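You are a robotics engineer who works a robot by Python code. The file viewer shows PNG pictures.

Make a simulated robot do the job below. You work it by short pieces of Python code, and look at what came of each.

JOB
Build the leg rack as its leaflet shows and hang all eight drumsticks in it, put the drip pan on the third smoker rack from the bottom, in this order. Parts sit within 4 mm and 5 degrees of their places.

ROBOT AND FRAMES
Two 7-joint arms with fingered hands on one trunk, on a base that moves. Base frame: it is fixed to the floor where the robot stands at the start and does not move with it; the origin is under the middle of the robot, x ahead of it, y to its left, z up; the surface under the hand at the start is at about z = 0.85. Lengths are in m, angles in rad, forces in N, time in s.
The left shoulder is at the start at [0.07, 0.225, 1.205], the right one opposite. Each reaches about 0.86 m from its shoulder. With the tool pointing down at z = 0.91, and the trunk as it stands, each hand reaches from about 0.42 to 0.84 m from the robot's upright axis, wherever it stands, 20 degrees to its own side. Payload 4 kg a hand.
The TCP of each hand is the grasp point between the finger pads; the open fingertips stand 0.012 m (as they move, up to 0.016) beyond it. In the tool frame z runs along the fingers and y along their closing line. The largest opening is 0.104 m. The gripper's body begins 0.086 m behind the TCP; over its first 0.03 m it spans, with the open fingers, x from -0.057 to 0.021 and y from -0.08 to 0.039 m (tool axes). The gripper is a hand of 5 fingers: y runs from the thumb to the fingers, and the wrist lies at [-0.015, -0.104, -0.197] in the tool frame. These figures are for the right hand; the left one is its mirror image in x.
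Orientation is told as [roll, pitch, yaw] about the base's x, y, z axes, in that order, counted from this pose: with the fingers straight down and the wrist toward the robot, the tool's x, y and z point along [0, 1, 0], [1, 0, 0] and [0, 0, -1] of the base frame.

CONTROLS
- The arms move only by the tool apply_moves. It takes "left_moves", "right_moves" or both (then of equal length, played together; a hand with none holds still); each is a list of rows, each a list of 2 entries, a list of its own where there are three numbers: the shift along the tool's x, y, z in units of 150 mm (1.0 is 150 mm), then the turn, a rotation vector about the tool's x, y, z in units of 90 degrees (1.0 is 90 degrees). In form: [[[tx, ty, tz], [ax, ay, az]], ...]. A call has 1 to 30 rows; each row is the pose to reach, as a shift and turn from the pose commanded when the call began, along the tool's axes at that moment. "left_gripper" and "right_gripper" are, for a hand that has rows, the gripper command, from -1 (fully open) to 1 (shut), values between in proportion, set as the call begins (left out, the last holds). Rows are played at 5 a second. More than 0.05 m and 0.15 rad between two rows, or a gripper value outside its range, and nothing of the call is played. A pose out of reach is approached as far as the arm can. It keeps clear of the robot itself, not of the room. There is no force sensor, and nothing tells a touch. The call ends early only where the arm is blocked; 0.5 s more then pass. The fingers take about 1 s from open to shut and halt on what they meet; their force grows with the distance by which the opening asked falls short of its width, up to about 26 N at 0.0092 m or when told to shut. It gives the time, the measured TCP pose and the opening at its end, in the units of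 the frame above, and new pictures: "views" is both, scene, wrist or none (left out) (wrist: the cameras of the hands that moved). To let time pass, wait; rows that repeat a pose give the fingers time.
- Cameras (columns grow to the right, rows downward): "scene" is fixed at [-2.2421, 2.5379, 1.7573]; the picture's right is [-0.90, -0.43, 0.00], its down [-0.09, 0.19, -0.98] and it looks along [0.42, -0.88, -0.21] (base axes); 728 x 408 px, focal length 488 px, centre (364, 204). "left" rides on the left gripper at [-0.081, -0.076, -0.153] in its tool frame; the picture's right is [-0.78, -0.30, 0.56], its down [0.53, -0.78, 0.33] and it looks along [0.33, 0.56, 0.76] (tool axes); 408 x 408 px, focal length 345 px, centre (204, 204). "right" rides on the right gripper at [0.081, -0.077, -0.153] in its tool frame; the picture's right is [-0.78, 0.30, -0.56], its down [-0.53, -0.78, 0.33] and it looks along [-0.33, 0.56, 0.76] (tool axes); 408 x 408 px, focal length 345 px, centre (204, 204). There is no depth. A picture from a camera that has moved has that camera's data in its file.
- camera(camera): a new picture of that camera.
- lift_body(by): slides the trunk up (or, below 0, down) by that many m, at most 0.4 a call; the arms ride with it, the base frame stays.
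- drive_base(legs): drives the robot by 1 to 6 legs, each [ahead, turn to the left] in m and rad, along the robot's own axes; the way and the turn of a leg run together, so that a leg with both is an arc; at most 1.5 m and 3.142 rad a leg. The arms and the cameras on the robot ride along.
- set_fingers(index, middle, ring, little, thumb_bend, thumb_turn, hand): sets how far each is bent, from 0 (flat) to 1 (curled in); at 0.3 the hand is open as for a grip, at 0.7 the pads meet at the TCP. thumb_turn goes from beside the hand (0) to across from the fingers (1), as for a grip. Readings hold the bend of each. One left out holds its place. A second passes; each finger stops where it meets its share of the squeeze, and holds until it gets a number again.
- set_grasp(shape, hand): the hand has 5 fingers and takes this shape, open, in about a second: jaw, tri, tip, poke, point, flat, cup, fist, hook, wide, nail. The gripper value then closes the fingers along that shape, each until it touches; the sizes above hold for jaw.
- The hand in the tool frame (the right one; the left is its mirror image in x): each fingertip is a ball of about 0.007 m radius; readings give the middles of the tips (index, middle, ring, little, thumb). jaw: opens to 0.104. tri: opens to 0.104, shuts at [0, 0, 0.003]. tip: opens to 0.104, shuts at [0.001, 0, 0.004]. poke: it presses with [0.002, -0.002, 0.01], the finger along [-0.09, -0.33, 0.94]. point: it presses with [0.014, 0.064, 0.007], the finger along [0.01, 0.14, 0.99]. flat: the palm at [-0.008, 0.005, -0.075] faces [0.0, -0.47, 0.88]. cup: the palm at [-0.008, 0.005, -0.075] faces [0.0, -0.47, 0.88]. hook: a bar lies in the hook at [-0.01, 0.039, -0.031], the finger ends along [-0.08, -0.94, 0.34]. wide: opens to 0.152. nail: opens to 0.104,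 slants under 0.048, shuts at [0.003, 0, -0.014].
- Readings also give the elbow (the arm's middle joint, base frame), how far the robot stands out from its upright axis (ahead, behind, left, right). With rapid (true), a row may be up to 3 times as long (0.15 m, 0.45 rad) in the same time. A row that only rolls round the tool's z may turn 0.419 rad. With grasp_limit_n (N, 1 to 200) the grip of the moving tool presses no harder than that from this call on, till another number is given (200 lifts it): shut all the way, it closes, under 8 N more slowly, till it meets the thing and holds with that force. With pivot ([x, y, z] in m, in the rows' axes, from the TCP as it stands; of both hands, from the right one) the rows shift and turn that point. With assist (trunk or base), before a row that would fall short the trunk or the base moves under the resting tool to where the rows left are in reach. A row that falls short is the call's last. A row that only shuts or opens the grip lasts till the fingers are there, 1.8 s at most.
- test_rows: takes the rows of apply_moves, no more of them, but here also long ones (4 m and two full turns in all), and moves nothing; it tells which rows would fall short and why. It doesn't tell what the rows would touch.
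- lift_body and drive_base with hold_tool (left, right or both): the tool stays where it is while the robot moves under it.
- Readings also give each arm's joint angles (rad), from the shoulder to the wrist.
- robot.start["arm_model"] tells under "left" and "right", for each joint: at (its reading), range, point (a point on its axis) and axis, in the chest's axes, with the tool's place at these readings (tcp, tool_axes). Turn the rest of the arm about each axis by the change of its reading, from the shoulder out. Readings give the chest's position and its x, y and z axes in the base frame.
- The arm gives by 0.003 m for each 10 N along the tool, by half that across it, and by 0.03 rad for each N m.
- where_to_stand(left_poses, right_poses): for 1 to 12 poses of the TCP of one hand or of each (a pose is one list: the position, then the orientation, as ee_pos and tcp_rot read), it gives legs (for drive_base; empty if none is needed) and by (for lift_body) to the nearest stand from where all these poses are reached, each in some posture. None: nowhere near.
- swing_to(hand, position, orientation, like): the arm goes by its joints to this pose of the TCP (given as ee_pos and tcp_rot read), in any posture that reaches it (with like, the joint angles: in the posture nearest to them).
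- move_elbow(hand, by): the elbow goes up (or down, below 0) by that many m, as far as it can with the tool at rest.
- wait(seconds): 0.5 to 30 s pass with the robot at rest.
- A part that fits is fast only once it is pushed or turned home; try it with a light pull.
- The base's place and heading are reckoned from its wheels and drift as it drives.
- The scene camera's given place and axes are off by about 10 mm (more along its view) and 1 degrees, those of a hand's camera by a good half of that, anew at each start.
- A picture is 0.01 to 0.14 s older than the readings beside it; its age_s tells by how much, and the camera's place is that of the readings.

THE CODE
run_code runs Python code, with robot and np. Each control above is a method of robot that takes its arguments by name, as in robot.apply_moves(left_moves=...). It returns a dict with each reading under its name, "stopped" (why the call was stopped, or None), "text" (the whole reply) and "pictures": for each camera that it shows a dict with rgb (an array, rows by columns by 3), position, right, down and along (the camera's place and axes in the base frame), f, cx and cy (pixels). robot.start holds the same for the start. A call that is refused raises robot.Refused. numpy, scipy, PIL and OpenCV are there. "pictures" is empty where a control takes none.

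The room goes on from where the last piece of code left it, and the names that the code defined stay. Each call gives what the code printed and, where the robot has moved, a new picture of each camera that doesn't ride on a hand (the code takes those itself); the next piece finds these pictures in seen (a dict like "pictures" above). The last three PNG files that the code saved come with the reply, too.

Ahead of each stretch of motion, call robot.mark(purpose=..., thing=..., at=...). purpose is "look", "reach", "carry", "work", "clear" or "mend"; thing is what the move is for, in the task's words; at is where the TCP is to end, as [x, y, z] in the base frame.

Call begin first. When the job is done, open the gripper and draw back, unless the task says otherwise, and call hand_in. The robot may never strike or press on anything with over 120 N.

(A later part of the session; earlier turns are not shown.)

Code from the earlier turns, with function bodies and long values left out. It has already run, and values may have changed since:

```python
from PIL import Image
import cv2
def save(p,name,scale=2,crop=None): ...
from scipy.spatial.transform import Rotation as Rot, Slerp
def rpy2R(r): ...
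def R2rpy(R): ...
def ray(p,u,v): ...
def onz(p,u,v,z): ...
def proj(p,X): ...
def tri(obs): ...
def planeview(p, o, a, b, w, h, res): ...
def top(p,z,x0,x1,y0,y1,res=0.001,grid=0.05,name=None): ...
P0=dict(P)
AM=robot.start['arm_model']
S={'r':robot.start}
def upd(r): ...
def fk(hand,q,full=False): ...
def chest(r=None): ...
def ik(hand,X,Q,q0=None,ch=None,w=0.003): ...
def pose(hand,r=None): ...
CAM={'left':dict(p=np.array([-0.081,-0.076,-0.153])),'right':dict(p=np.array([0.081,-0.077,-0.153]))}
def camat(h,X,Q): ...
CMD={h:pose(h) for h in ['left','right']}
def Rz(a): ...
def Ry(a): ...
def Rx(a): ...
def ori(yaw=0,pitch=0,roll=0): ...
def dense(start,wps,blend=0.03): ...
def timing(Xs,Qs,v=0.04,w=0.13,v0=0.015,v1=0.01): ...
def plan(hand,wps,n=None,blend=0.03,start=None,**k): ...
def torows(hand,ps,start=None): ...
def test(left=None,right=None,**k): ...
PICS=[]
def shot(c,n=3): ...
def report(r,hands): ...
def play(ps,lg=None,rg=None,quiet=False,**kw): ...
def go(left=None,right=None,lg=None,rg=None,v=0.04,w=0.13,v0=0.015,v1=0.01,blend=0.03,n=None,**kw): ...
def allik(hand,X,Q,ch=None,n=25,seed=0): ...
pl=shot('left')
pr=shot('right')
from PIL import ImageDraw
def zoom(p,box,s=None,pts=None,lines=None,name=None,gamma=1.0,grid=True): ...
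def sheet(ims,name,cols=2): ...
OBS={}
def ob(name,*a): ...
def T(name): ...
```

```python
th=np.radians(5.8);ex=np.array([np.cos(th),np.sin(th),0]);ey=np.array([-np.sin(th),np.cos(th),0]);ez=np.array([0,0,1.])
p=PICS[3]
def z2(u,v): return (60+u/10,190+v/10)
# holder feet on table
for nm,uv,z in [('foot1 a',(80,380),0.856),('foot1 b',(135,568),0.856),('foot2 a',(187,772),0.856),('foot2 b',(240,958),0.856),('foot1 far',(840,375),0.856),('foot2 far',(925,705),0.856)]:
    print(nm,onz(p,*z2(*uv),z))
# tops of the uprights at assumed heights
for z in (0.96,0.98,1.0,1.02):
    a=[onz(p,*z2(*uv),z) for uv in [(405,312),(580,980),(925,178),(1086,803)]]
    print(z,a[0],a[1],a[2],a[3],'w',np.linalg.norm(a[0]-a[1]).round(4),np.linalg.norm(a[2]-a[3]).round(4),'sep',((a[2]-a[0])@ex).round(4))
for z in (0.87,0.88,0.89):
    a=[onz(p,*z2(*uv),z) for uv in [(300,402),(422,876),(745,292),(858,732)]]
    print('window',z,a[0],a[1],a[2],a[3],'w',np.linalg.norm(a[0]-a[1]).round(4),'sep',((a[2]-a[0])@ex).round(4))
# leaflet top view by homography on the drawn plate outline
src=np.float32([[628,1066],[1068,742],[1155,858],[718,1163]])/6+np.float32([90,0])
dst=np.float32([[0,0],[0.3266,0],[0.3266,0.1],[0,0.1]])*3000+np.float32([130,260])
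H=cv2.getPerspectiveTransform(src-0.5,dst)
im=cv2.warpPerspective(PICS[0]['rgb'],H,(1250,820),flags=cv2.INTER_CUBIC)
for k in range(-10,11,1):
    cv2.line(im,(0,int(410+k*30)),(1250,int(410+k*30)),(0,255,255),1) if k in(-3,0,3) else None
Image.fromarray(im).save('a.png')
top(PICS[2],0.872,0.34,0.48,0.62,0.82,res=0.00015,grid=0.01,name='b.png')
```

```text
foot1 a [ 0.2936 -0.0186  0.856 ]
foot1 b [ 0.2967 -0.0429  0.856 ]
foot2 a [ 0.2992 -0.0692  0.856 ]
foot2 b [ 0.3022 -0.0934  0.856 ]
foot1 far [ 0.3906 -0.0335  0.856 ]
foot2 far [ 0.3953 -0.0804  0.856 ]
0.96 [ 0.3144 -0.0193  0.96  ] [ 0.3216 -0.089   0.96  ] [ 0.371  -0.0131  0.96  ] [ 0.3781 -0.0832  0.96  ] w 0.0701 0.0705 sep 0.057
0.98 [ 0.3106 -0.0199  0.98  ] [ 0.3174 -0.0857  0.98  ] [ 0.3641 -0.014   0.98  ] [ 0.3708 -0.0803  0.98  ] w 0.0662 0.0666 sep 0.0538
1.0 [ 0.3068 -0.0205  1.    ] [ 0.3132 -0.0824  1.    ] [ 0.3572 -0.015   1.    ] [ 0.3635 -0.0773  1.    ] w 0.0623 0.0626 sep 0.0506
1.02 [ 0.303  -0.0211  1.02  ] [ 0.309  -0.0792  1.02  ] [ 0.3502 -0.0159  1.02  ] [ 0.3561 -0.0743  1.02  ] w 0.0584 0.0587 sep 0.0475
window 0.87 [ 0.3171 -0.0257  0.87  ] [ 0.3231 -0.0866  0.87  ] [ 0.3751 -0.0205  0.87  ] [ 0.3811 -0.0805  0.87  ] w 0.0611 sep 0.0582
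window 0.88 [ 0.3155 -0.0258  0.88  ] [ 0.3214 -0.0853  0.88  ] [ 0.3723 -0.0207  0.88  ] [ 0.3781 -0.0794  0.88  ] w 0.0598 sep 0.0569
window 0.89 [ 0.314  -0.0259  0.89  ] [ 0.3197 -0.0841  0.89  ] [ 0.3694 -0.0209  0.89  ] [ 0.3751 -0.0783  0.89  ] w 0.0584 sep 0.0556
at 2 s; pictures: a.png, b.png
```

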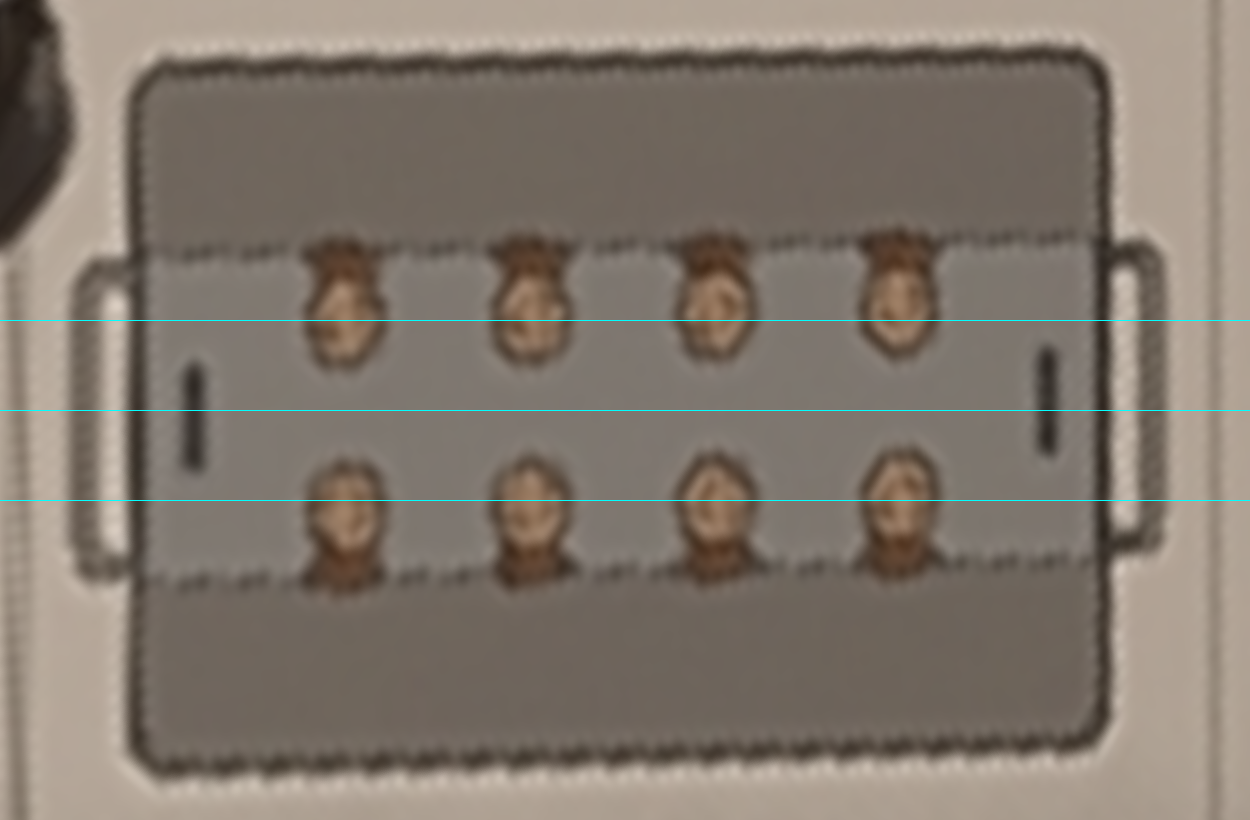

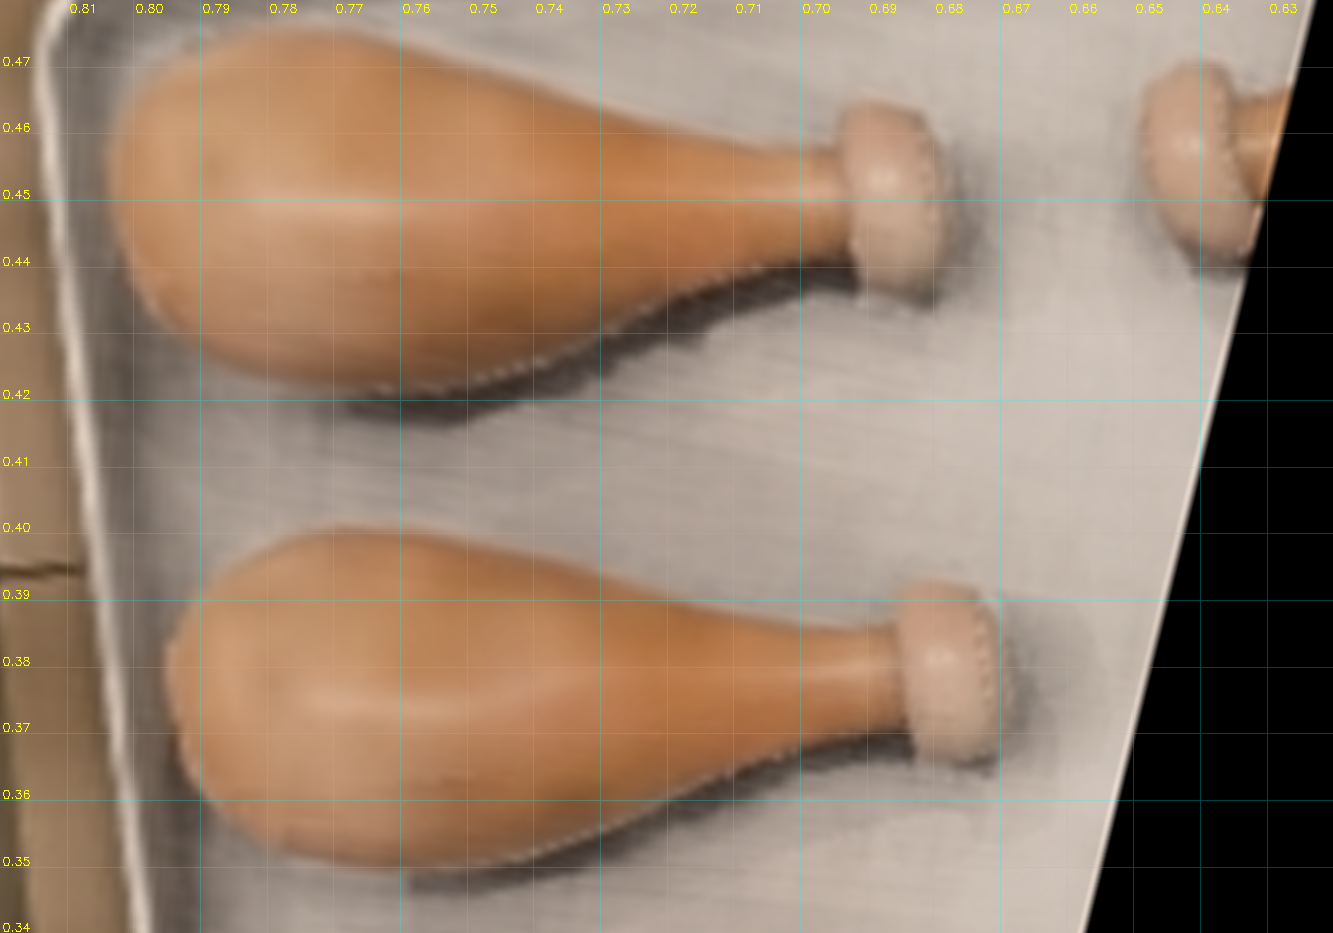

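```python
def tilt(Q,b): return Q@Ry(b)
def best(hand,X,Q,ch,n=6,q0=None):
    if q0 is not None:
        q,e,a=ik(hand,X,Q,q0,ch,w=0.001);rg=np.array(AM[hand]['range'])
        return q,e,a
    o=allik(hand,X,Q,ch,n=n);return o
def reachd(hand,X,Q,ch):
    w=np.array([-0.015 if hand=='right' else 0.015,-0.104,-0.197]);sh=ch[0]+ch[1]@np.array([0.07,-0.225 if hand=='right' else 0.225,0])
    return np.linalg.norm(np.array(X)+Q@w-sh)
cases=[('U1','right',[0.318,-0.054,0.975],tilt(ori(186),-25)),('U2','right',[0.375,-0.048,0.975],tilt(ori(186),-25)),
('SL','right',[0.72,0.279,0.975],tilt(ori(96),-25)),('SR','right',[0.75,-0.01,0.975],tilt(ori(96),-25)),
('U1L','left',[0.318,-0.054,0.975],tilt(ori(-174),25)),('SLL','left',[0.72,0.279,0.975],tilt(ori(-84),25)),
('U1y0','right',[0.318,-0.054,0.975],ori(6)),('U1y0L','left',[0.318,-0.054,0.975],ori(6)),
('plate','right',[0.54,-0.10,0.884],ori(6)),('plateP','right',[0.735,0.135,0.98],ori(6)),
('d near','left',[0.235,0.65,0.868],ori(6)),('d far','left',[0.45,0.685,0.868],ori(6)),
('slot farR','left',[0.81,0.047,0.995],ori(6)),('slot farL','left',[0.79,0.235,0.995],ori(6))]
for bx,dz in [(0,0),(0.08,0),(0.12,0),(0.12,0.08)]:
    ch=(np.array([bx,0,1.204+dz]),np.eye(3));print('--',bx,dz)
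    for nm,h,X,Q in cases:
        o=allik(h,X,Q,ch,n=6)
        print(nm,round(reachd(h,X,Q,ch),3),[(round(m,2),np.round(q,1).tolist()) for m,q,e in o[:2]])
```

```text
-- 0 0
U1 0.379 [(np.float64(0.05), [2.2, 0.3, -2.5, 2.0, -0.1, 1.0, 0.3])]
U2 0.435 [(np.float64(0.09), [2.1, 0.3, -2.5, 1.8, -0.2, 1.1, 0.3])]
SL 0.712 []
SR 0.632 [(np.float64(0.3), [1.3, -0.1, -0.3, 0.5, -2.2, 1.3, 1.5]), (np.float64(0.05), [1.7, -0.0, -2.5, 0.5, 0.1, 0.9, 1.3])]
U1L 0.4 [(np.float64(0.11), [2.2, 0.0, -2.5, 1.9, 0.2, 0.8, 0.3]), (np.float64(0.05), [2.3, -0.0, -2.5, 1.9, -2.8, -0.8, -2.9])]
SLL 0.591 [(np.float64(0.56), [1.1, 0.4, -0.3, 0.9, -2.0, 1.4, 1.6]), (np.float64(0.22), [1.5, -0.2, 1.7, 0.9, -0.8, -1.6, -2.4])]
U1y0 0.208 []
U1y0L 0.312 []
plate 0.401 [(np.float64(0.59), [1.6, 0.6, -2.0, 1.9, 0.7, -1.1, 1.5]), (np.float64(0.5), [0.7, 0.5, -0.9, 1.9, 0.4, -1.5, 0.8])]
plateP 0.655 []
d near 0.455 [(np.float64(0.52), [0.3, 2.0, -1.5, 1.7, 0.8, 0.4, 0.9]), (np.float64(0.52), [1.9, 0.8, 2.0, 1.7, -1.2, -1.3, -2.5])]
d far 0.557 [(np.float64(0.56), [1.5, 0.5, 2.0, 1.2, -1.0, -1.2, -1.8]), (np.float64(0.45), [1.3, 1.5, -1.8, 1.2, -1.0, 0.5, 2.6])]
slot farR 0.659 []
slot farL 0.615 [(np.float64(0.64), [1.7, 0.3, -1.9, 0.7, 1.5, -0.9, 0.6]), (np.float64(0.14), [1.7, -0.3, 2.2, 0.7, -1.9, -0.7, -0.3])]
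-- 0.08 0
U1 0.304 [(np.float64(0.05), [2.3, 0.3, -2.5, 2.3, -0.1, 0.8, 0.3])]
U2 0.359 [(np.float64(0.05), [2.2, 0.3, -2.5, 2.1, -0.1, 0.9, 0.3])]
SL 0.647 []
SR 0.553 [(np.float64(0.51), [1.0, 0.1, -0.5, 1.2, -2.1, 1.4, 1.9]), (np.float64(0.05), [0.9, -0.4, 0.2, 1.2, 0.3, -1.7, -1.6])]
U1L 0.334 [(np.float64(0.17), [2.3, -0.0, -2.4, 2.2, 0.4, 0.6, 0.2]), (np.float64(0.05), [2.3, -0.0, -2.4, 2.2, -2.8, -0.6, -2.8])]
SLL 0.514 [(np.float64(0.61), [0.8, 0.7, -0.4, 1.4, -1.8, 1.4, 1.8]), (np.float64(0.05), [-1.1, 2.4, 0.6, 1.4, -0.3, 0.6, 1.3])]
U1y0 0.163 []
U1y0L 0.284 []
plate 0.329 [(np.float64(0.32), [0.6, 0.6, -0.9, 2.2, 0.3, -1.6, 0.9]), (np.float64(0.32), [1.5, 0.7, -1.9, 2.2, 0.6, -1.3, 1.6])]
plateP 0.588 [(np.float64(0.23), [1.3, -0.2, -1.2, 0.9, -2.5, 1.3, -2.2]), (np.float64(0.18), [1.8, -0.2, -2.1, 0.9, 1.5, -0.9, 1.2])]
d near 0.451 [(np.float64(0.47), [0.4, 2.1, -1.8, 1.7, 0.9, 0.6, 0.7]), (np.float64(0.38), [2.0, 1.0, 1.9, 1.7, -1.4, -1.4, -2.6])]
d far 0.522 [(np.float64(0.62), [-0.4, 1.9, -0.8, 1.4, 0.6, 0.4, 1.4]), (np.float64(0.51), [1.6, 0.6, 2.1, 1.4, -1.1, -1.3, -2.0])]
slot farR 0.582 [(np.float64(0.42), [1.8, 0.1, -2.1, 1.0, 1.5, -0.9, 1.1]), (np.float64(0.05), [1.0, -0.4, 0.0, 1.0, -0.4, -1.4, 0.3])]
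slot farL 0.535 [(np.float64(0.33), [1.9, 0.5, -2.2, 1.3, 1.4, -0.8, 1.0]), (np.float64(0.05), [1.0, -0.4, 0.6, 1.3, -0.6, -1.4, -0.3])]
-- 0.12 0
U1 0.268 [(np.float64(0.05), [2.3, 0.2, -2.5, 2.4, -0.0, 0.6, 0.3])]
U2 0.322 [(np.float64(0.05), [2.3, 0.3, -2.5, 2.2, -0.1, 0.8, 0.3])]
SL 0.616 [(np.float64(0.05), [1.4, -0.4, -1.5, 0.7, 1.5, -0.8, -0.8]), (np.float64(0.05), [1.5, -0.4, -1.5, 0.7, -1.6, 0.8, 2.3])]
SR 0.514 [(np.float64(0.58), [0.9, 0.2, -0.6, 1.4, -2.1, 1.4, 2.0]), (np.float64(0.05), [2.0, 0.2, -2.5, 1.4, 0.1, 0.4, 1.2])]
U1L 0.303 [(np.float64(0.22), [2.3, -0.1, -2.3, 2.3, 0.5, 0.5, 0.2]), (np.float64(0.05), [2.3, -0.0, -2.3, 2.3, -2.8, -0.4, -2.8])]
SLL 0.476 [(np.float64(0.66), [0.8, 0.8, -0.4, 1.6, -1.7, 1.3, 1.9]), (np.float64(0.06), [-1.1, 2.2, 0.7, 1.6, -0.6, 0.5, 1.5])]
U1y0 0.151 []
U1y0L 0.278 []
plate 0.294 [(np.float64(0.2), [0.5, 0.6, -0.9, 2.3, 0.2, -1.7, 1.0]), (np.float64(0.2), [1.4, 0.7, -1.9, 2.3, 0.5, -1.4, 1.7])]
plateP 0.556 [(np.float64(0.3), [1.3, -0.1, -1.3, 1.2, -2.5, 1.4, -2.0]), (np.float64(0.19), [1.9, -0.2, -2.2, 1.2, 1.5, -0.9, 1.4])]
d near 0.455 [(np.float64(0.46), [0.4, 2.1, -1.9, 1.7, 1.0, 0.7, 0.6]), (np.float64(0.32), [2.0, 1.0, 1.9, 1.7, -1.4, -1.4, -2.7])]
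d far 0.509 [(np.float64(0.64), [-0.1, 1.9, -1.0, 1.4, 0.6, 0.4, 1.3]), (np.float64(0.5), [1.7, 0.7, 2.1, 1.4, -1.1, -1.3, -2.2])]
slot farR 0.544 [(np.float64(0.31), [1.9, 0.1, -2.3, 1.2, 1.5, -0.9, 1.3]), (np.float64(0.05), [0.9, -0.4, -0.1, 1.2, -0.4, -1.6, 0.3])]
slot farL 0.495 [(np.float64(0.28), [2.0, 0.6, -2.3, 1.5, 1.3, -0.8, 1.2]), (np.float64(0.05), [0.9, -0.4, 0.5, 1.5, -0.5, -1.6, -0.3])]
-- 0.12 0.08
U1 0.292 [(np.float64(0.07), [0.4, 0.5, -0.8, 2.3, -1.6, 1.9, 1.3]), (np.float64(0.05), [2.0, 0.3, -2.5, 2.3, -0.4, 0.5, 0.5])]
U2 0.342 [(np.float64(0.05), [2.0, 0.3, -2.5, 2.1, -0.3, 0.7, 0.4])]
SL 0.626 []
SR 0.527 [(np.float64(0.54), [0.8, 0.1, -0.5, 1.3, -2.2, 1.3, 1.9]), (np.float64(0.05), [1.8, 0.2, -2.5, 1.3, 0.2, 0.3, 1.0])]
U1L 0.324 [(np.float64(0.11), [2.1, -0.1, -2.5, 2.2, 0.5, 0.3, -0.0])]
SLL 0.49 [(np.float64(0.77), [0.6, 0.7, -0.4, 1.5, -1.8, 1.2, 1.8]), (np.float64(0.77), [0.6, 0.7, -0.4, 1.5, -1.8, 1.2, 1.8])]
U1y0 0.185 []
U1y0L 0.298 [(np.float64(0.05), [-1.0, -0.4, -1.2, 2.3, 1.8, 1.3, -2.6]), (np.float64(0.05), [-1.0, -0.4, -1.2, 2.3, -1.4, -1.3, 0.6])]
plate 0.336 [(np.float64(0.35), [1.0, 0.7, -1.8, 2.2, 0.3, -1.3, 1.6]), (np.float64(0.05), [1.3, 0.6, -2.0, 2.2, -2.8, 1.3, -1.3])]
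plateP 0.565 [(np.float64(0.23), [1.2, -0.1, -1.3, 1.1, -2.6, 1.3, -2.0]), (np.float64(0.18), [1.7, -0.2, -2.2, 1.1, 1.3, -0.9, 1.5])]
d near 0.485 [(np.float64(0.47), [0.6, 1.9, -2.1, 1.5, 1.1, 0.7, 0.5]), (np.float64(0.25), [1.9, 1.2, 2.2, 1.5, -1.4, -1.2, -2.7])]
d far 0.536 [(np.float64(0.9), [0.6, 1.7, -1.5, 1.3, 0.1, 0.3, 1.6]), (np.float64(0.4), [0.4, 0.4, 1.4, 1.3, 0.3, -1.6, -1.3])]
slot farR 0.551 [(np.float64(0.34), [1.8, 0.1, -2.2, 1.2, 1.3, -0.8, 1.4]), (np.float64(0.05), [0.8, -0.4, -0.1, 1.2, -0.4, -1.4, 0.3])]
slot farL 0.504 [(np.float64(0.63), [0.9, 0.5, -0.7, 1.5, 0.5, -1.4, 0.6]), (np.float64(0.4), [1.8, 0.6, -2.2, 1.5, 1.1, -0.8, 1.2])]
at 2 s; pictures: none, as the robot has not moved
```

```python
for p in PICS:
    h=p['cam'];X,Q=pose(h,p['read']);R=np.array([p['right'],p['down'],p['along']]).T
    print(p['id'],h,Q.T@(p['position']-X),np.degrees(Rot.from_matrix(CAM[h]['R'].T@Q.T@R).as_rotvec()))
    x,q=fk(h,p['read'][h+'_joint angles']);c,C=chest(p['read']);print('   fk-read',(c+C@x-X)*1000,np.degrees(Rot.from_matrix(C@q@Q.T).as_rotvec()))
    print('   tips',p['read'][h+'_fingertips'])
for i in (2,3):
    p=PICS[i];h=p['cam'];X,Q=CMD[h];R=np.array([p['right'],p['down'],p['along']]).T
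    print('cmd',Q.T@(p['position']-X),np.degrees(Rot.from_matrix(CAM[h]['R'].T@Q.T@R).as_rotvec()))
def circ(p,X,r=0.007):
    d=X-p['position'];d/=np.linalg.norm(d);a=np.cross(d,[0,0,1.]);a/=np.linalg.norm(a);b=np.cross(d,a)
    return [X+r*(a*np.cos(t)+b*np.sin(t)) for t in np.linspace(0,2*np.pi,40)]
def tipsW(p):
    h=p['cam'];X,Q=pose(h,p['read']);return np.array([X+Q@np.array(t) for t in p['read'][h+'_fingertips']])
ims=[]
for i,b1,b2 in [(2,(105,150,205,230),(190,330,270,408)),(3,(205,150,305,230),(135,330,215,408))]:
    p=PICS[i];L=[circ(p,t) for t in tipsW(p)]
    ims+=[zoom(p,b1,8,lines=L,gamma=0.6),zoom(p,b2,8,lines=L,gamma=0.6)]
sheet(ims,'a.png')
```

```text
0 left [-0.0798 -0.0771 -0.1535] [-0.  0. -0.]
   fk-read [ 1.3598  0.2404 -0.3356] [-0.0064 -0.1159  0.1037]
   tips [[-0.0062, 0.0575, 0.0037], [0.011, 0.0583, 0.0041], [0.0281, 0.0596, 0.0006], [0.0432, 0.0573, -0.0186], [-0.0004, -0.0588, 0.002]]
1 right [ 0.0816 -0.0751 -0.1531] [ 0. -0. -0.]
   fk-read [ 0.7459  0.3073 -0.6934] [0.047  0.0887 0.0951]
   tips [[0.0067, 0.0578, 0.0032], [-0.0111, 0.0588, 0.004], [-0.0282, 0.0589, -0.0005], [-0.0437, 0.0566, -0.0186], [-0.0002, -0.0594, 0.0023]]
2 left [-0.0794 -0.0768 -0.1525] [-0.0566 -0.0328  0.0729]
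   fk-read [ 0.2862  0.1899 -0.3339] [ 0.1556 -0.0496  0.0272]
   tips [[-0.0062, 0.0575, 0.0037], [0.011, 0.0583, 0.0041], [0.0281, 0.0596, 0.0006], [0.0432, 0.0573, -0.0186], [-0.0004, -0.0588, 0.002]]
3 right [ 0.0825 -0.0762 -0.1532] [ 0.0443 -0.1033  0.0717]
   fk-read [-0.1737  0.0572 -0.8622] [ 0.0227  0.1725 -0.0917]
   tips [[0.0067, 0.0578, 0.0032], [-0.0111, 0.0588, 0.004], [-0.0282, 0.0589, -0.0005], [-0.0437, 0.0566, -0.0186], [-0.0002, -0.0594, 0.0023]]
cmd [-0.0785 -0.0759 -0.1518] [0.1016 0.057  0.2601]
cmd [ 0.083  -0.0759 -0.1534] [-0.0237 -0.0371 -0.1757]
at 2 s; pictures: a.png
```

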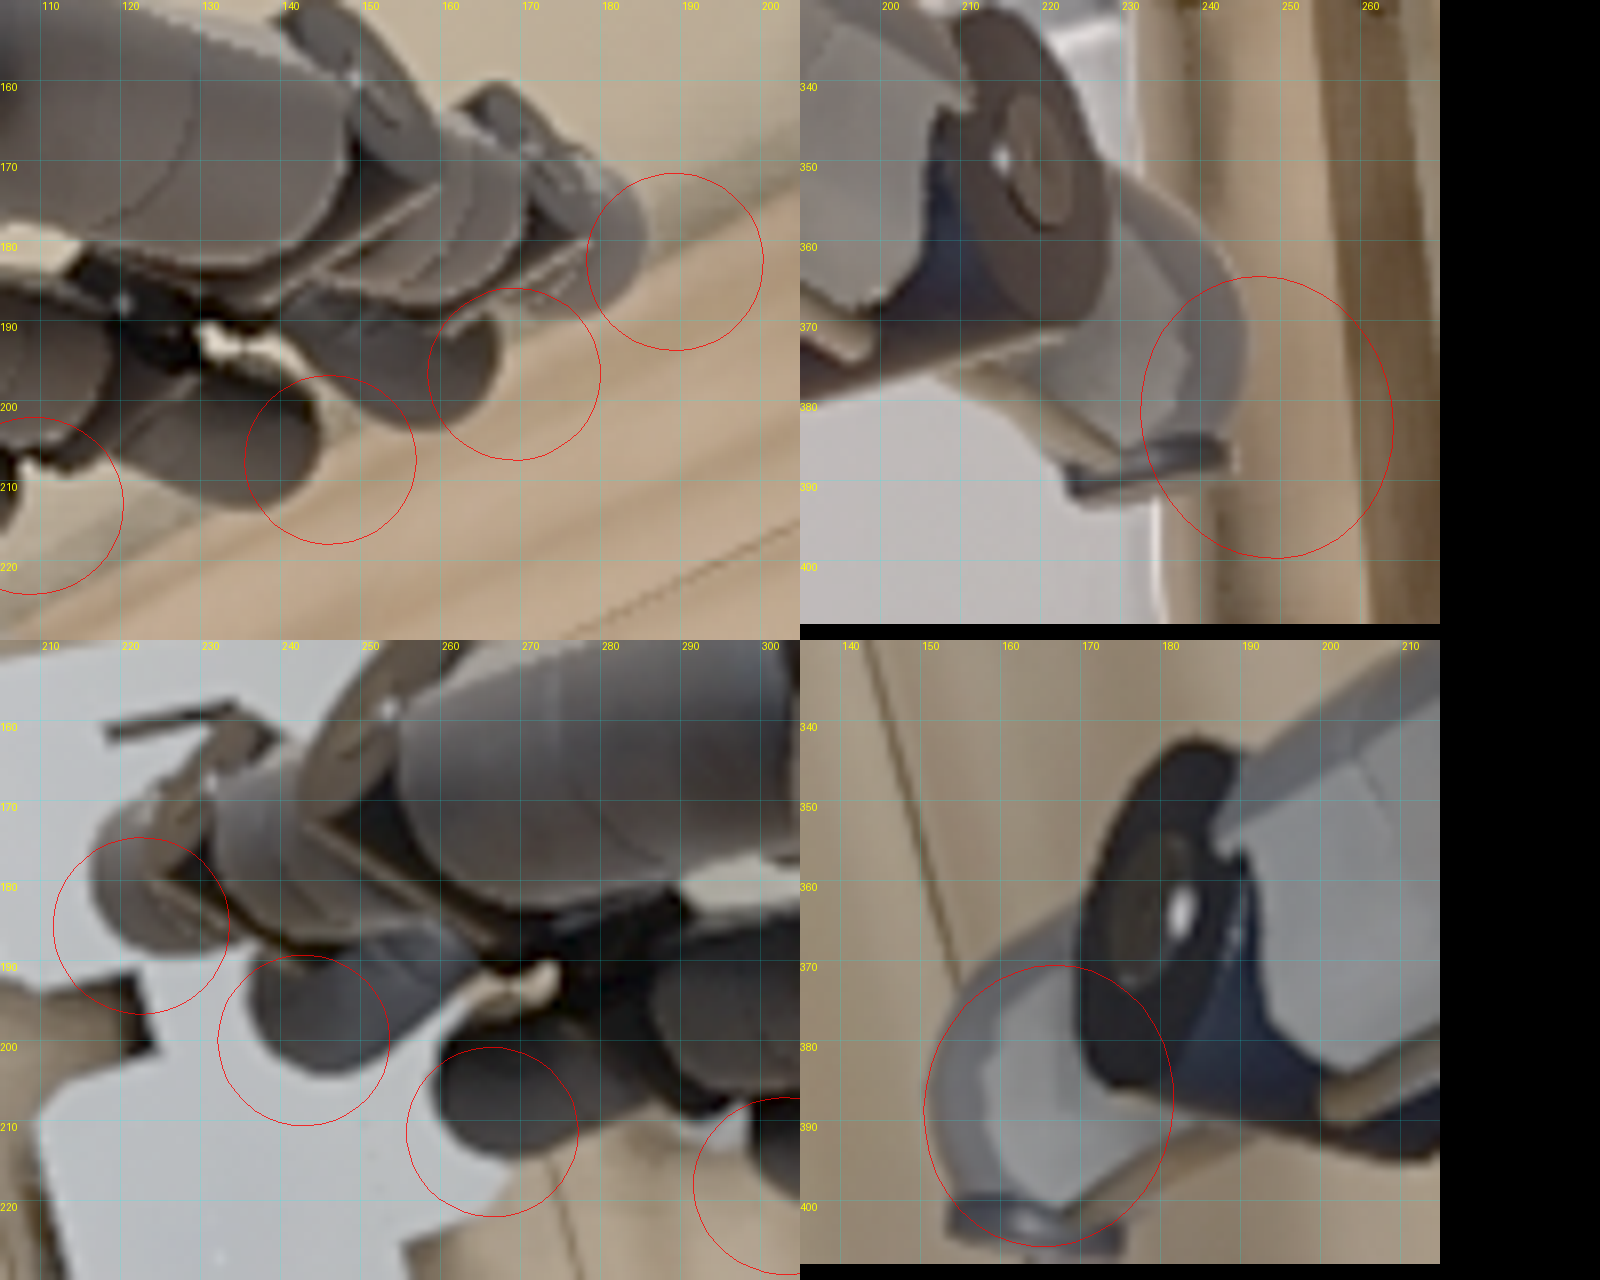

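```python
def W(u,v,z): return u*ex+v*ey+z*ez
def rel(stand,u,v,z): return np.array([u-stand[0],v-stand[1],z])
A=(-0.14,0.007);B=(0.11,0.007)
def seqtest(hand,seq):
    print(hand,test(**{hand:[(x,q) for n,x,q in seq]}))
    q=np.array(S['r'][hand+'_joint angles']);cur=CMD[hand]
    for n,x,Q in seq:
        for a,b in plan(hand,[(x,Q)],start=cur,v=0.05,w=0.2,v0=0.05,v1=0.05):
            q,e,an=ik(hand,a,b,q)
        cur=(np.array(x),Q)
        print('  ',n,np.round(q,2),round(e,4),round(an,3),np.round(fk(hand,q,True)[2][3]+chest()[0],2))
bR=25
seqR=[('preU2',rel(A,0.368,-0.086,1.06),tilt(ori(0),bR)),('U2',rel(A,0.368,-0.086,0.97),tilt(ori(0),bR)),('lift',rel(A,0.42,-0.12,1.08),tilt(ori(-10),bR)),
('preSR',rel(B,0.7455,-0.085,1.05),tilt(ori(-90),bR)),('SR',rel(B,0.7455,-0.085,0.97),tilt(ori(-90),bR)),('up',rel(B,0.72,-0.085,1.05),tilt(ori(-90),bR)),
('prePl',rel(B,0.527,-0.154,0.98),ori(0)),('Pl',rel(B,0.527,-0.154,0.88),ori(0)),('lift',rel(B,0.56,-0.1,1.03),ori(0)),('PlP',rel(B,0.7455,0.06,1.0),ori(0))]
seqtest('right',seqR)
bL=0
seqL=[('preU1',rel(A,0.311,-0.086,1.06),tilt(ori(0),bL)),('U1',rel(A,0.311,-0.086,0.97),tilt(ori(0),bL)),('lift',rel(A,0.35,0.0,1.08),tilt(ori(-10),bL)),
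('preSL',rel(B,0.7455,0.205,1.05),tilt(ori(-90),bL)),('SL',rel(B,0.7455,0.205,0.97),tilt(ori(-90),bL)),('up',rel(B,0.70,0.25,1.08),tilt(ori(-80),bL)),
('d far',rel(B,0.517,0.637,0.87),ori(0)),('slot',rel(B,0.81,-0.035,1.0),ori(0)),('d near',rel(B,0.30,0.59,0.87),ori(0)),('slot',rel(B,0.68,0.155,1.0),ori(0))]
seqtest('left',seqL)
```

```text
right every row is in reach
   preU2 [ 1.44  0.91 -1.32  2.17 -2.08  1.17 -1.68] 0.0 0.0 [ 0.29 -0.47  1.18]
   U2 [ 1.26  0.91 -1.42  2.15 -2.33  1.04 -1.63] 0.0 0.0 [ 0.28 -0.47  1.14]
   lift [ 1.48  0.89 -1.3   2.03 -2.08  1.24 -1.65] 0.0 0.0 [ 0.29 -0.47  1.19]
   preSR [ 1.68  0.18 -1.67  1.35 -2.08  1.96 -0.37] 0.0 0.0 [ 0.4  -0.26  1.24]
   SR [ 1.55  0.17 -1.74  1.33 -2.16  1.86 -0.3 ] 0.0 0.0 [ 0.4  -0.26  1.2 ]
   up [ 1.73  0.21 -1.73  1.47 -1.99  1.96 -0.27] 0.0 0.0 [ 0.39 -0.27  1.25]
   prePl [ 1.88  0.9  -2.02  2.46 -2.27  1.32 -1.44] 0.0018 0.008 [ 0.28 -0.47  1.26]
   Pl [ 1.62  0.84 -2.16  2.37 -2.65  1.28 -1.3 ] 0.0 0.0 [ 0.3  -0.46  1.2 ]
   lift [ 1.94  0.71 -1.87  2.32 -2.06  1.38 -1.45] 0.0 0.0 [ 0.32 -0.42  1.29]
   PlP [ 1.73  0.1  -1.83  1.32 -1.99  1.18 -1.77] 0.0 0.0 [ 0.4  -0.24  1.25]
Traceback (most recent call last):
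  File "code15", line 22, in <module>
    seqtest('left',seqL)
    ~~~~~~~^^^^^^^^^^^^^
  File "code15", line 6, in seqtest
    print(hand,test(**{hand:[(x,q) for n,x,q in seq]}))
               ~~~~^^^^^^^^^^^^^^^^^^^^^^^^^^^^^^^^^^^
  File "code5", line 47, in test
    t=robot.test_rows(**a)['text']
      ~~~~~~~~~~~~~~~^^^^^
Refused: row 10 goes too far
at 2 s; pictures: scene
```

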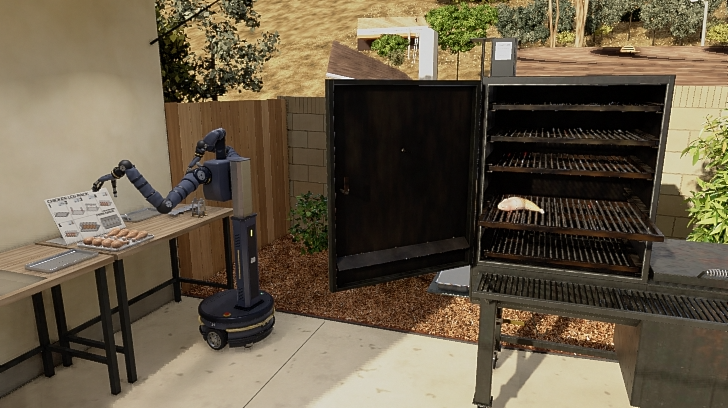

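```python
B=(0.095,0.007)
for bL in (0,15):
    seqL=[('preU1',rel(A,0.311,-0.086,1.06),tilt(ori(0),bL)),('U1',rel(A,0.311,-0.086,0.97),tilt(ori(0),bL)),('lift',rel(A,0.35,0.0,1.08),tilt(ori(-10),bL)),
    ('preSL',rel(B,0.7455,0.205,1.05),tilt(ori(-90),bL)),('SL',rel(B,0.7455,0.205,0.97),tilt(ori(-90),bL)),('up',rel(B,0.70,0.25,1.08),tilt(ori(-80),bL)),
    ('d near',rel(B,0.30,0.59,0.87),ori(0)),('slot',rel(B,0.81,-0.035,1.0),ori(0)),('d far',rel(B,0.517,0.637,0.87),ori(0))]
    seqtest('left',seqL)
bR=35
seqR=[('preU2',rel(A,0.368,-0.086,1.06),tilt(ori(0),bR)),('U2',rel(A,0.368,-0.086,0.97),tilt(ori(0),bR)),('lift',rel(A,0.42,-0.12,1.08),tilt(ori(-10),bR)),
('preSR',rel(B,0.7455,-0.085,1.05),tilt(ori(-90),bR)),('SR',rel(B,0.7455,-0.085,0.97),tilt(ori(-90),bR)),('up',rel(B,0.72,-0.085,1.05),tilt(ori(-90),bR)),
('prePl',rel(B,0.527,-0.154,0.98),ori(0)),('Pl',rel(B,0.527,-0.154,0.88),ori(0)),('lift',rel(B,0.56,-0.1,1.03),ori(0)),('PlP',rel(B,0.7455,0.06,1.0),ori(0))]
seqtest('right',seqR)
```

```text
left left hand would fall short: row 1, 2, 3, 4, 5, 6 (row 1: joint 4 at its end (1 is at the shoulder); short by 0.478 m and 0.227 rad; another posture of the arm reaches the last pose; with assist the robot looks for a place from which the rows are in reach)
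   preU1 [-1.1   2.52  1.28  2.26  1.14 -0.97  1.78] 0.0952 0.404 [0.32 0.4  1.33]
   U1 [-1.1   2.52  1.04  2.29  0.93 -0.81  1.91] 0.1206 0.42 [0.32 0.4  1.32]
   lift [-1.1   2.52  1.29  2.14  1.21 -1.05  1.48] 0.0388 0.183 [0.32 0.4  1.33]
   preSL [-1.1   2.52  0.83  1.2   2.77 -1.02 -1.45] 0.0257 0.132 [0.32 0.41 1.32]
   SL [-1.1   2.52  0.68  1.35  2.81 -0.78 -1.53] 0.042 0.187 [0.32 0.41 1.31]
   up [-1.    2.48  0.74  1.21  2.8  -1.12 -1.33] 0.0 0.0 [0.3  0.42 1.34]
   d near [ 0.98  2.2  -1.88  1.93  2.81 -0.25 -1.43] 0.0 0.0 [-0.08  0.5   1.3 ]
   slot [-1.1   2.52  0.74  1.72  2.81  0.14 -0.3 ] 0.1481 0.696 [0.32 0.41 1.32]
   d far [-0.11  1.78 -0.64  1.45  2.61 -0.32 -0.89] 0.0 0.0 [0.09 0.55 1.26]
left left hand would fall short: row 1, 2, 3, 4, 5 (row 1: joint 4 at its end (1 is at the shoulder); short by 0.502 m and 0.279 rad; another posture of the arm reaches the last pose; with assist the robot looks for a place from which the rows are in reach)
   preU1 [-1.1   2.52  1.32  2.26  1.18 -1.08  1.63] 0.1136 0.533 [0.32 0.4  1.33]
   U1 [-1.1   2.52  1.09  2.29  1.   -0.92  1.75] 0.1359 0.55 [0.32 0.4  1.32]
   lift [-1.1   2.52  1.32  2.18  1.18 -1.18  1.37] 0.0594 0.301 [0.32 0.4  1.33]
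   preSL [-1.1   2.52  0.83  1.24  2.73 -0.89 -1.56] 0.0034 0.016 [0.32 0.41 1.32]
   SL [-1.1   2.52  0.66  1.41  2.81 -0.62 -1.67] 0.0217 0.087 [0.32 0.41 1.31]
   up [-0.83  2.41  0.59  1.49  2.77 -0.77 -1.44] 0.0 0.0 [0.27 0.44 1.36]
   d near [ 0.98  2.2  -1.88  1.93  2.81 -0.25 -1.44] 0.0 0.0 [-0.08  0.5   1.3 ]
   slot [-1.1   2.52  0.74  1.72  2.81  0.14 -0.3 ] 0.1481 0.696 [0.32 0.41 1.32]
   d far [-0.11  1.78 -0.64  1.45  2.61 -0.32 -0.89] 0.0 0.0 [0.09 0.55 1.26]
right every row is in reach
   preU2 [ 1.34  1.   -1.27  2.18 -2.07  0.99 -1.67] 0.0 0.0 [ 0.26 -0.49  1.17]
   U2 [ 1.14  0.99 -1.35  2.14 -2.32  0.84 -1.62] 0.0 0.0 [ 0.25 -0.49  1.13]
   lift [ 1.37  0.98 -1.24  2.05 -2.09  1.06 -1.61] 0.0 0.0 [ 0.27 -0.49  1.17]
   preSR [ 1.61  0.2  -1.62  1.42 -2.29  1.96 -0.29] 0.0 0.0 [ 0.4  -0.27  1.21]
   SR [ 1.48  0.19 -1.7   1.38 -2.37  1.87 -0.21] 0.0 0.0 [ 0.4  -0.27  1.17]
   up [ 1.67  0.22 -1.71  1.53 -2.18  1.96 -0.17] 0.0 0.0 [ 0.4  -0.28  1.24]
   prePl [ 1.87  0.9  -2.01  2.42 -2.27  1.3  -1.47] 0.0 0.0 [ 0.28 -0.47  1.26]
   Pl [ 1.62  0.84 -2.14  2.33 -2.62  1.25 -1.33] 0.0 0.0 [ 0.3  -0.46  1.2 ]
   lift [ 1.93  0.7  -1.87  2.27 -2.06  1.36 -1.49] 0.0 0.0 [ 0.32 -0.42  1.29]
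   PlP [ 1.72  0.08 -1.83  1.25 -1.98  1.16 -1.82] 0.0 0.0 [ 0.4  -0.23  1.25]
at 2 s; pictures: scene
```

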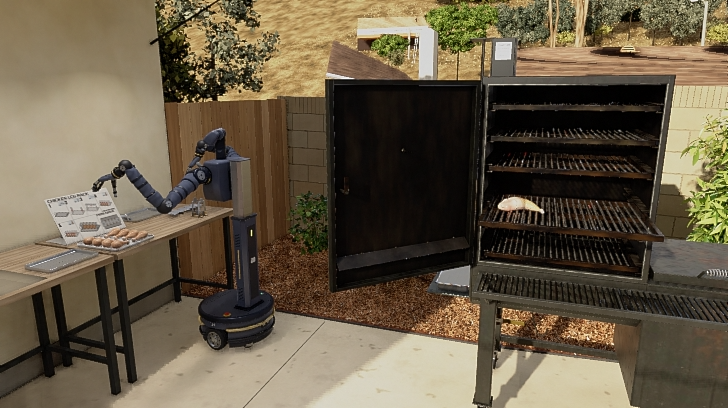

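```python
def seqtest(hand,seq,own=False):
    print(hand,test(**{hand:[(x,q) for n,x,q in seq]}))
for bL in (0,-25):
  for via in ([0.55,0.45,1.08],[0.6,0.35,1.08]):
    seqL=[('via',np.array(via),ori(0)),('via',np.array([0.55,0.12,1.08]),ori(0)),('preU1',rel(A,0.311,-0.086,1.06),tilt(ori(0),bL)),('U1',rel(A,0.311,-0.086,0.97),tilt(ori(0),bL)),('lift',rel(A,0.35,0.0,1.08),tilt(ori(-10),bL)),
    ('preSL',rel(B,0.7455,0.205,1.05),tilt(ori(-90),bL)),('SL',rel(B,0.7455,0.205,0.97),tilt(ori(-90),bL)),('up',rel(B,0.70,0.25,1.08),tilt(ori(-80),bL)),
    ('d near',rel(B,0.30,0.59,0.87),ori(0)),('slot',rel(B,0.81,-0.035,1.0),ori(0))]
    seqtest('left',seqL)
for n,x,Q in [('U1',rel(A,0.311,-0.086,0.97),ori(0)),('U1b',rel(A,0.311,-0.086,0.97),tilt(ori(0),-20)),('U2',rel(A,0.368,-0.086,0.97),ori(0))]:
    print(n)
    for m,q,e in allik('left',x,Q,n=14)[:4]:print('    ',round(m,2),np.round(q,2),np.round(e,2))
```

```text
left left hand would fall short: row 3, 4, 5, 10 (row 3: the arm would meet the other arm; short by 0.094 m and 0.0 rad; another posture of the arm reaches the last pose; with assist the robot looks for a place from which the rows are in reach)
left left hand would fall short: row 3, 4, 5, 10 (row 3: the arm would meet the other arm; short by 0.094 m and 0.0 rad; another posture of the arm reaches the last pose; with assist the robot looks for a place from which the rows are in reach)
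left left hand would fall short: row 3, 4, 5, 6, 7, 8 (row 3: the arm would meet the other arm; short by 0.049 m and 0.087 rad; another posture of the arm reaches the last pose; with assist the robot looks for a place from which the rows are in reach)
left left hand would fall short: row 3, 4, 5, 6, 7, 8 (row 3: the arm would meet the other arm; short by 0.049 m and 0.087 rad; another posture of the arm reaches the last pose; with assist the robot looks for a place from which the rows are in reach)
U1
     0.39 [ 1.59  0.06 -1.7   1.87 -2.22  1.61 -1.3 ] [0.4  0.22 1.21]
     0.35 [ 1.96 -0.05 -2.01  1.87 -1.96  1.26 -1.09] [0.38 0.19 1.32]
     0.26 [ 1.43  0.07 -1.56  1.87  0.8  -1.74  1.73] [0.4  0.23 1.16]
     0.2 [ 1.34  0.06 -1.49  1.87 -2.42  1.8  -1.48] [0.39 0.23 1.13]
U1b
     0.47 [ 1.67  0.24 -1.84  2.05  0.79 -1.25  2.14] [0.4  0.28 1.23]
     0.47 [ 1.69  0.23 -1.86  2.05 -2.34  1.23 -0.98] [0.39 0.28 1.24]
     0.41 [ 1.13  0.25 -1.34  2.05  0.55 -1.59  1.71] [0.37 0.29 1.07]
     0.38 [ 2.06  0.05 -2.19  2.05 -2.27  0.91 -0.65] [0.37 0.23 1.35]
U2
     0.48 [ 1.56  0.08 -1.67  1.7  -2.24  1.52 -1.46] [0.4  0.23 1.2 ]
     0.39 [ 1.88 -0.01 -2.    1.7  -1.98  1.22 -1.28] [0.39 0.2  1.3 ]
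     0.35 [ 1.38  0.08 -1.49  1.7   0.75 -1.66  1.55] [0.4  0.23 1.14]
     0.29 [ 1.31  0.07 -1.42  1.7  -2.47  1.71 -1.65] [0.39 0.23 1.12]
at 2 s; pictures: scene
```

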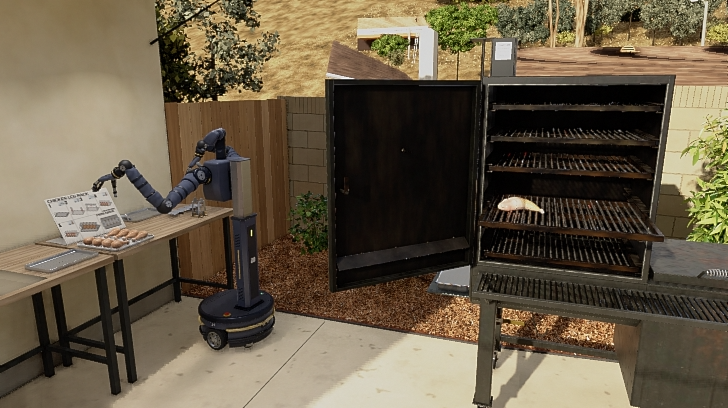

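```python
STAND={'k':0}
for p in PICS:p['stand']=0
def camR(p): return np.array([p['right'],p['down'],p['along']]).T
def mounts():
    for h in CAM:
        ps=[p for p in PICS if p['cam']==h];t=[];Rs=[]
        for p in ps:
            X,Q=pose(h,p['read']);t.append(Q.T@(p['position']-X));Rs.append(Q.T@camR(p))
        CAM[h]['p']=np.mean(t,0);CAM[h]['R']=Rot.from_matrix(Rs).mean().as_matrix()
def handof(p):
    h=p['cam'];Q=Rot.from_matrix(camR(p)).as_matrix()@CAM[h]['R'].T;return p['position']-Q@CAM[h]['p'],Q
_shot=shot
def shot(c,n=3):
    p=_shot(c,n);p['stand']=STAND['k']
    if c!='scene':mounts()
    return p
def actual(h):
    p=dict(robot.camera(camera=h)['pictures'][h]);p['cam']=h;return handof(p)
def sync(*hs):
    for h in hs or ('left','right'): CMD[h]=actual(h)
mounts()
sc0=shot('scene')
robot.mark(purpose='reach',thing='upright',at=[0.375,-0.048,0.97])
r=upd(robot.drive_base(legs=[[-0.14,0.101]]));STAND['k']=1
print(r['text'])
sync();print(CMD)
pl=shot('left');pr=shot('right');save(pl,'l.png',2.5);save(pr,'r.png',2.5);print(pl['id'],pr['id'])
```

```text
time_s: 4.4
left_ee_pos: [0.1006, 0.712, 1.1682]
left_tcp_rot: [0.005, -0.263, 0.398]
left_gripper_width: 0.1038
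left_shape: jaw
left_bend: [0.3, 0.3, 0.3, 0.3, 0.3, 0.97]
left_fingertips: [[-0.0062, 0.0575, 0.0037], [0.011, 0.0583, 0.0041], [0.0281, 0.0596, 0.0006], [0.0432, 0.0573, -0.0186], [-0.0004, -0.0588, 0.002]]
left_joint angles: [-0.332, 1.114, 1.436, 1.655, 1.215, -1.676, -0.229]
left_elbow: [-0.1635, 0.524, 1.0852]
right_ee_pos: [0.1973, -0.0326, 1.1499]
right_tcp_rot: [0.0, 0.281, 0.98]
right_gripper_width: 0.1036
right_shape: jaw
right_bend: [0.3, 0.3, 0.3, 0.3, 0.3, 0.97]
right_fingertips: [[0.0067, 0.0578, 0.0032], [-0.0111, 0.0588, 0.004], [-0.0282, 0.0589, -0.0005], [-0.0437, 0.0566, -0.0186], [-0.0002, -0.0594, 0.0023]]
right_joint angles: [1.833, 0.62, -1.215, 2.238, -1.347, 1.571, -2.33]
right_elbow: [0.2413, -0.372, 1.2831]
trunk travel left (down, up): [-0.7, 0.24]
robot x, y, heading: [-0.1352, -0.0064, 0.103]
stands out: [0.413, 0.27, 0.755, 0.473]
chest position: [-0.1366, -0.007, 1.205]
chest axes: [[0.9945, 0.105, -0.001], [-0.105, 0.9945, -0.0001], [0.0009, 0.0002, 1.0]]
{'left': (array([0.1013, 0.7116, 1.1701]), array([[-0.3874,  0.891 ,  0.2368],
       [ 0.9219,  0.374 ,  0.1011],
       [ 0.0015,  0.2575, -0.9663]])), 'right': (array([ 0.199 , -0.033 ,  1.1499]), array([[-0.83  ,  0.5363, -0.1533],
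       [ 0.5577,  0.7972, -0.2311],
       [-0.0017, -0.2773, -0.9608]]))}
5 6
at 4 s; pictures: scene, l.png, r.png
```

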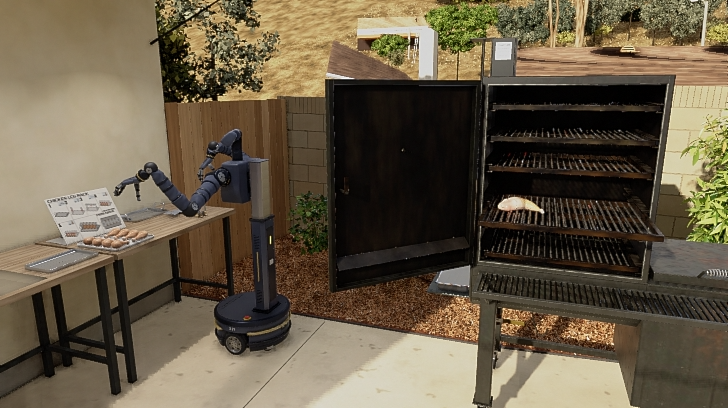

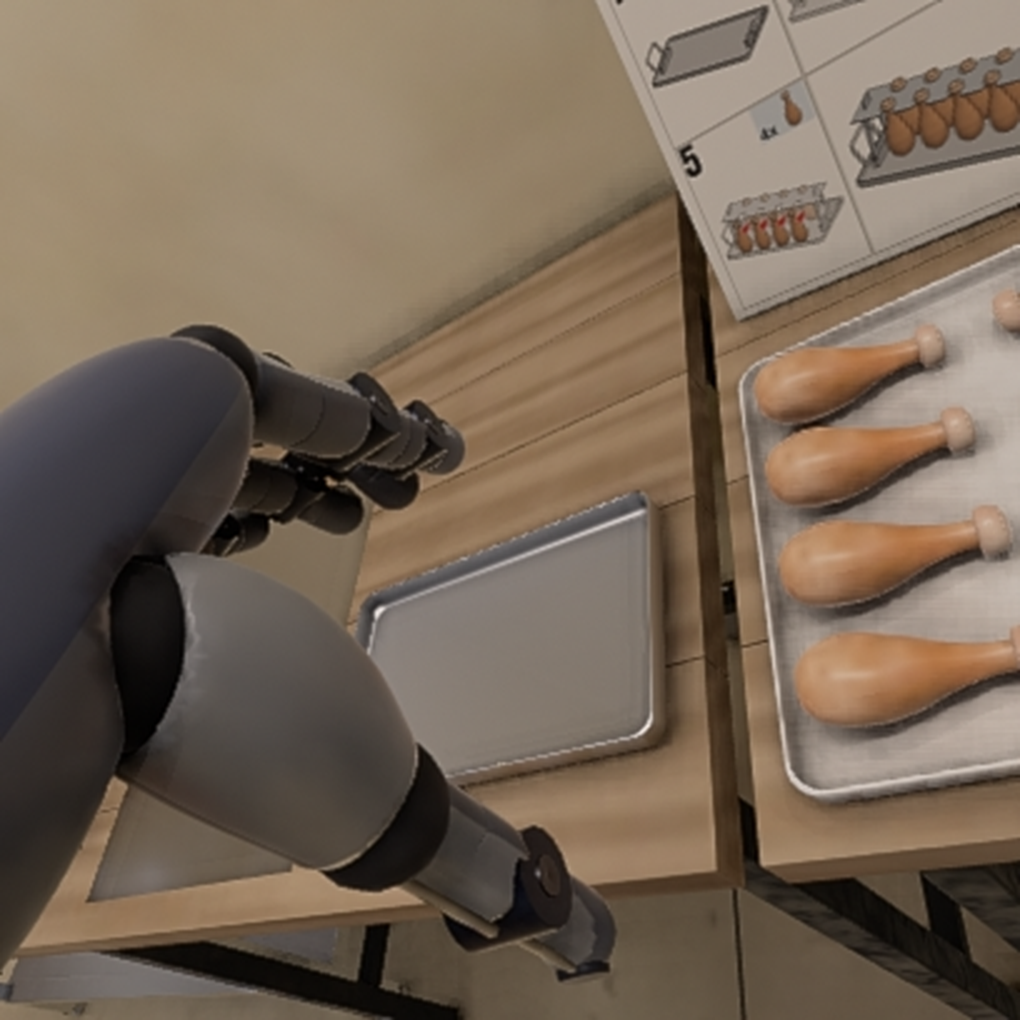

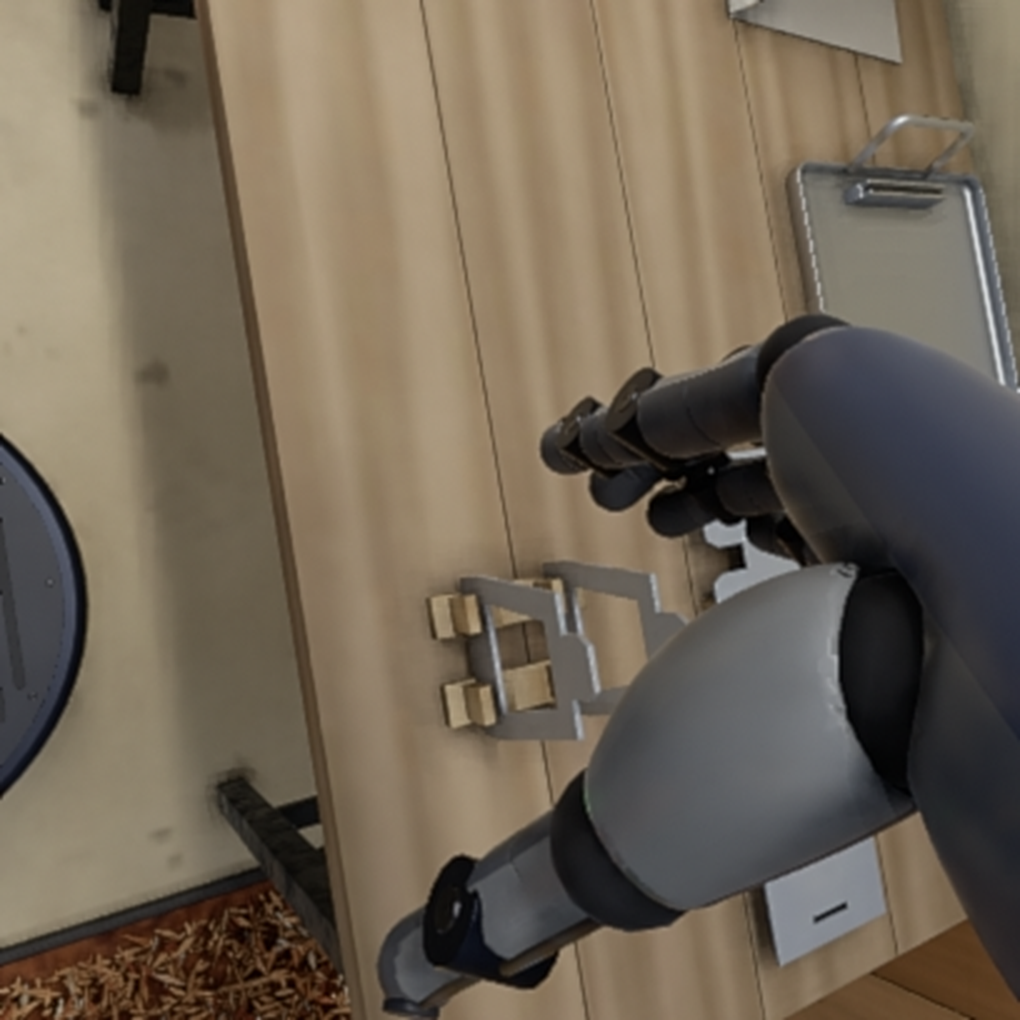

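```python
zoom(PICS[6],(165,215,285,305),10,name='a.png');zoom(PICS[3],(60,195,180,300),10,name='b.png')
sheet([zoom(PICS[6],(295,325,365,395),9),zoom(PICS[6],(310,35,400,100),9)],'c.png')
```

```text
at 4 s; pictures: a.png, b.png, c.png
```

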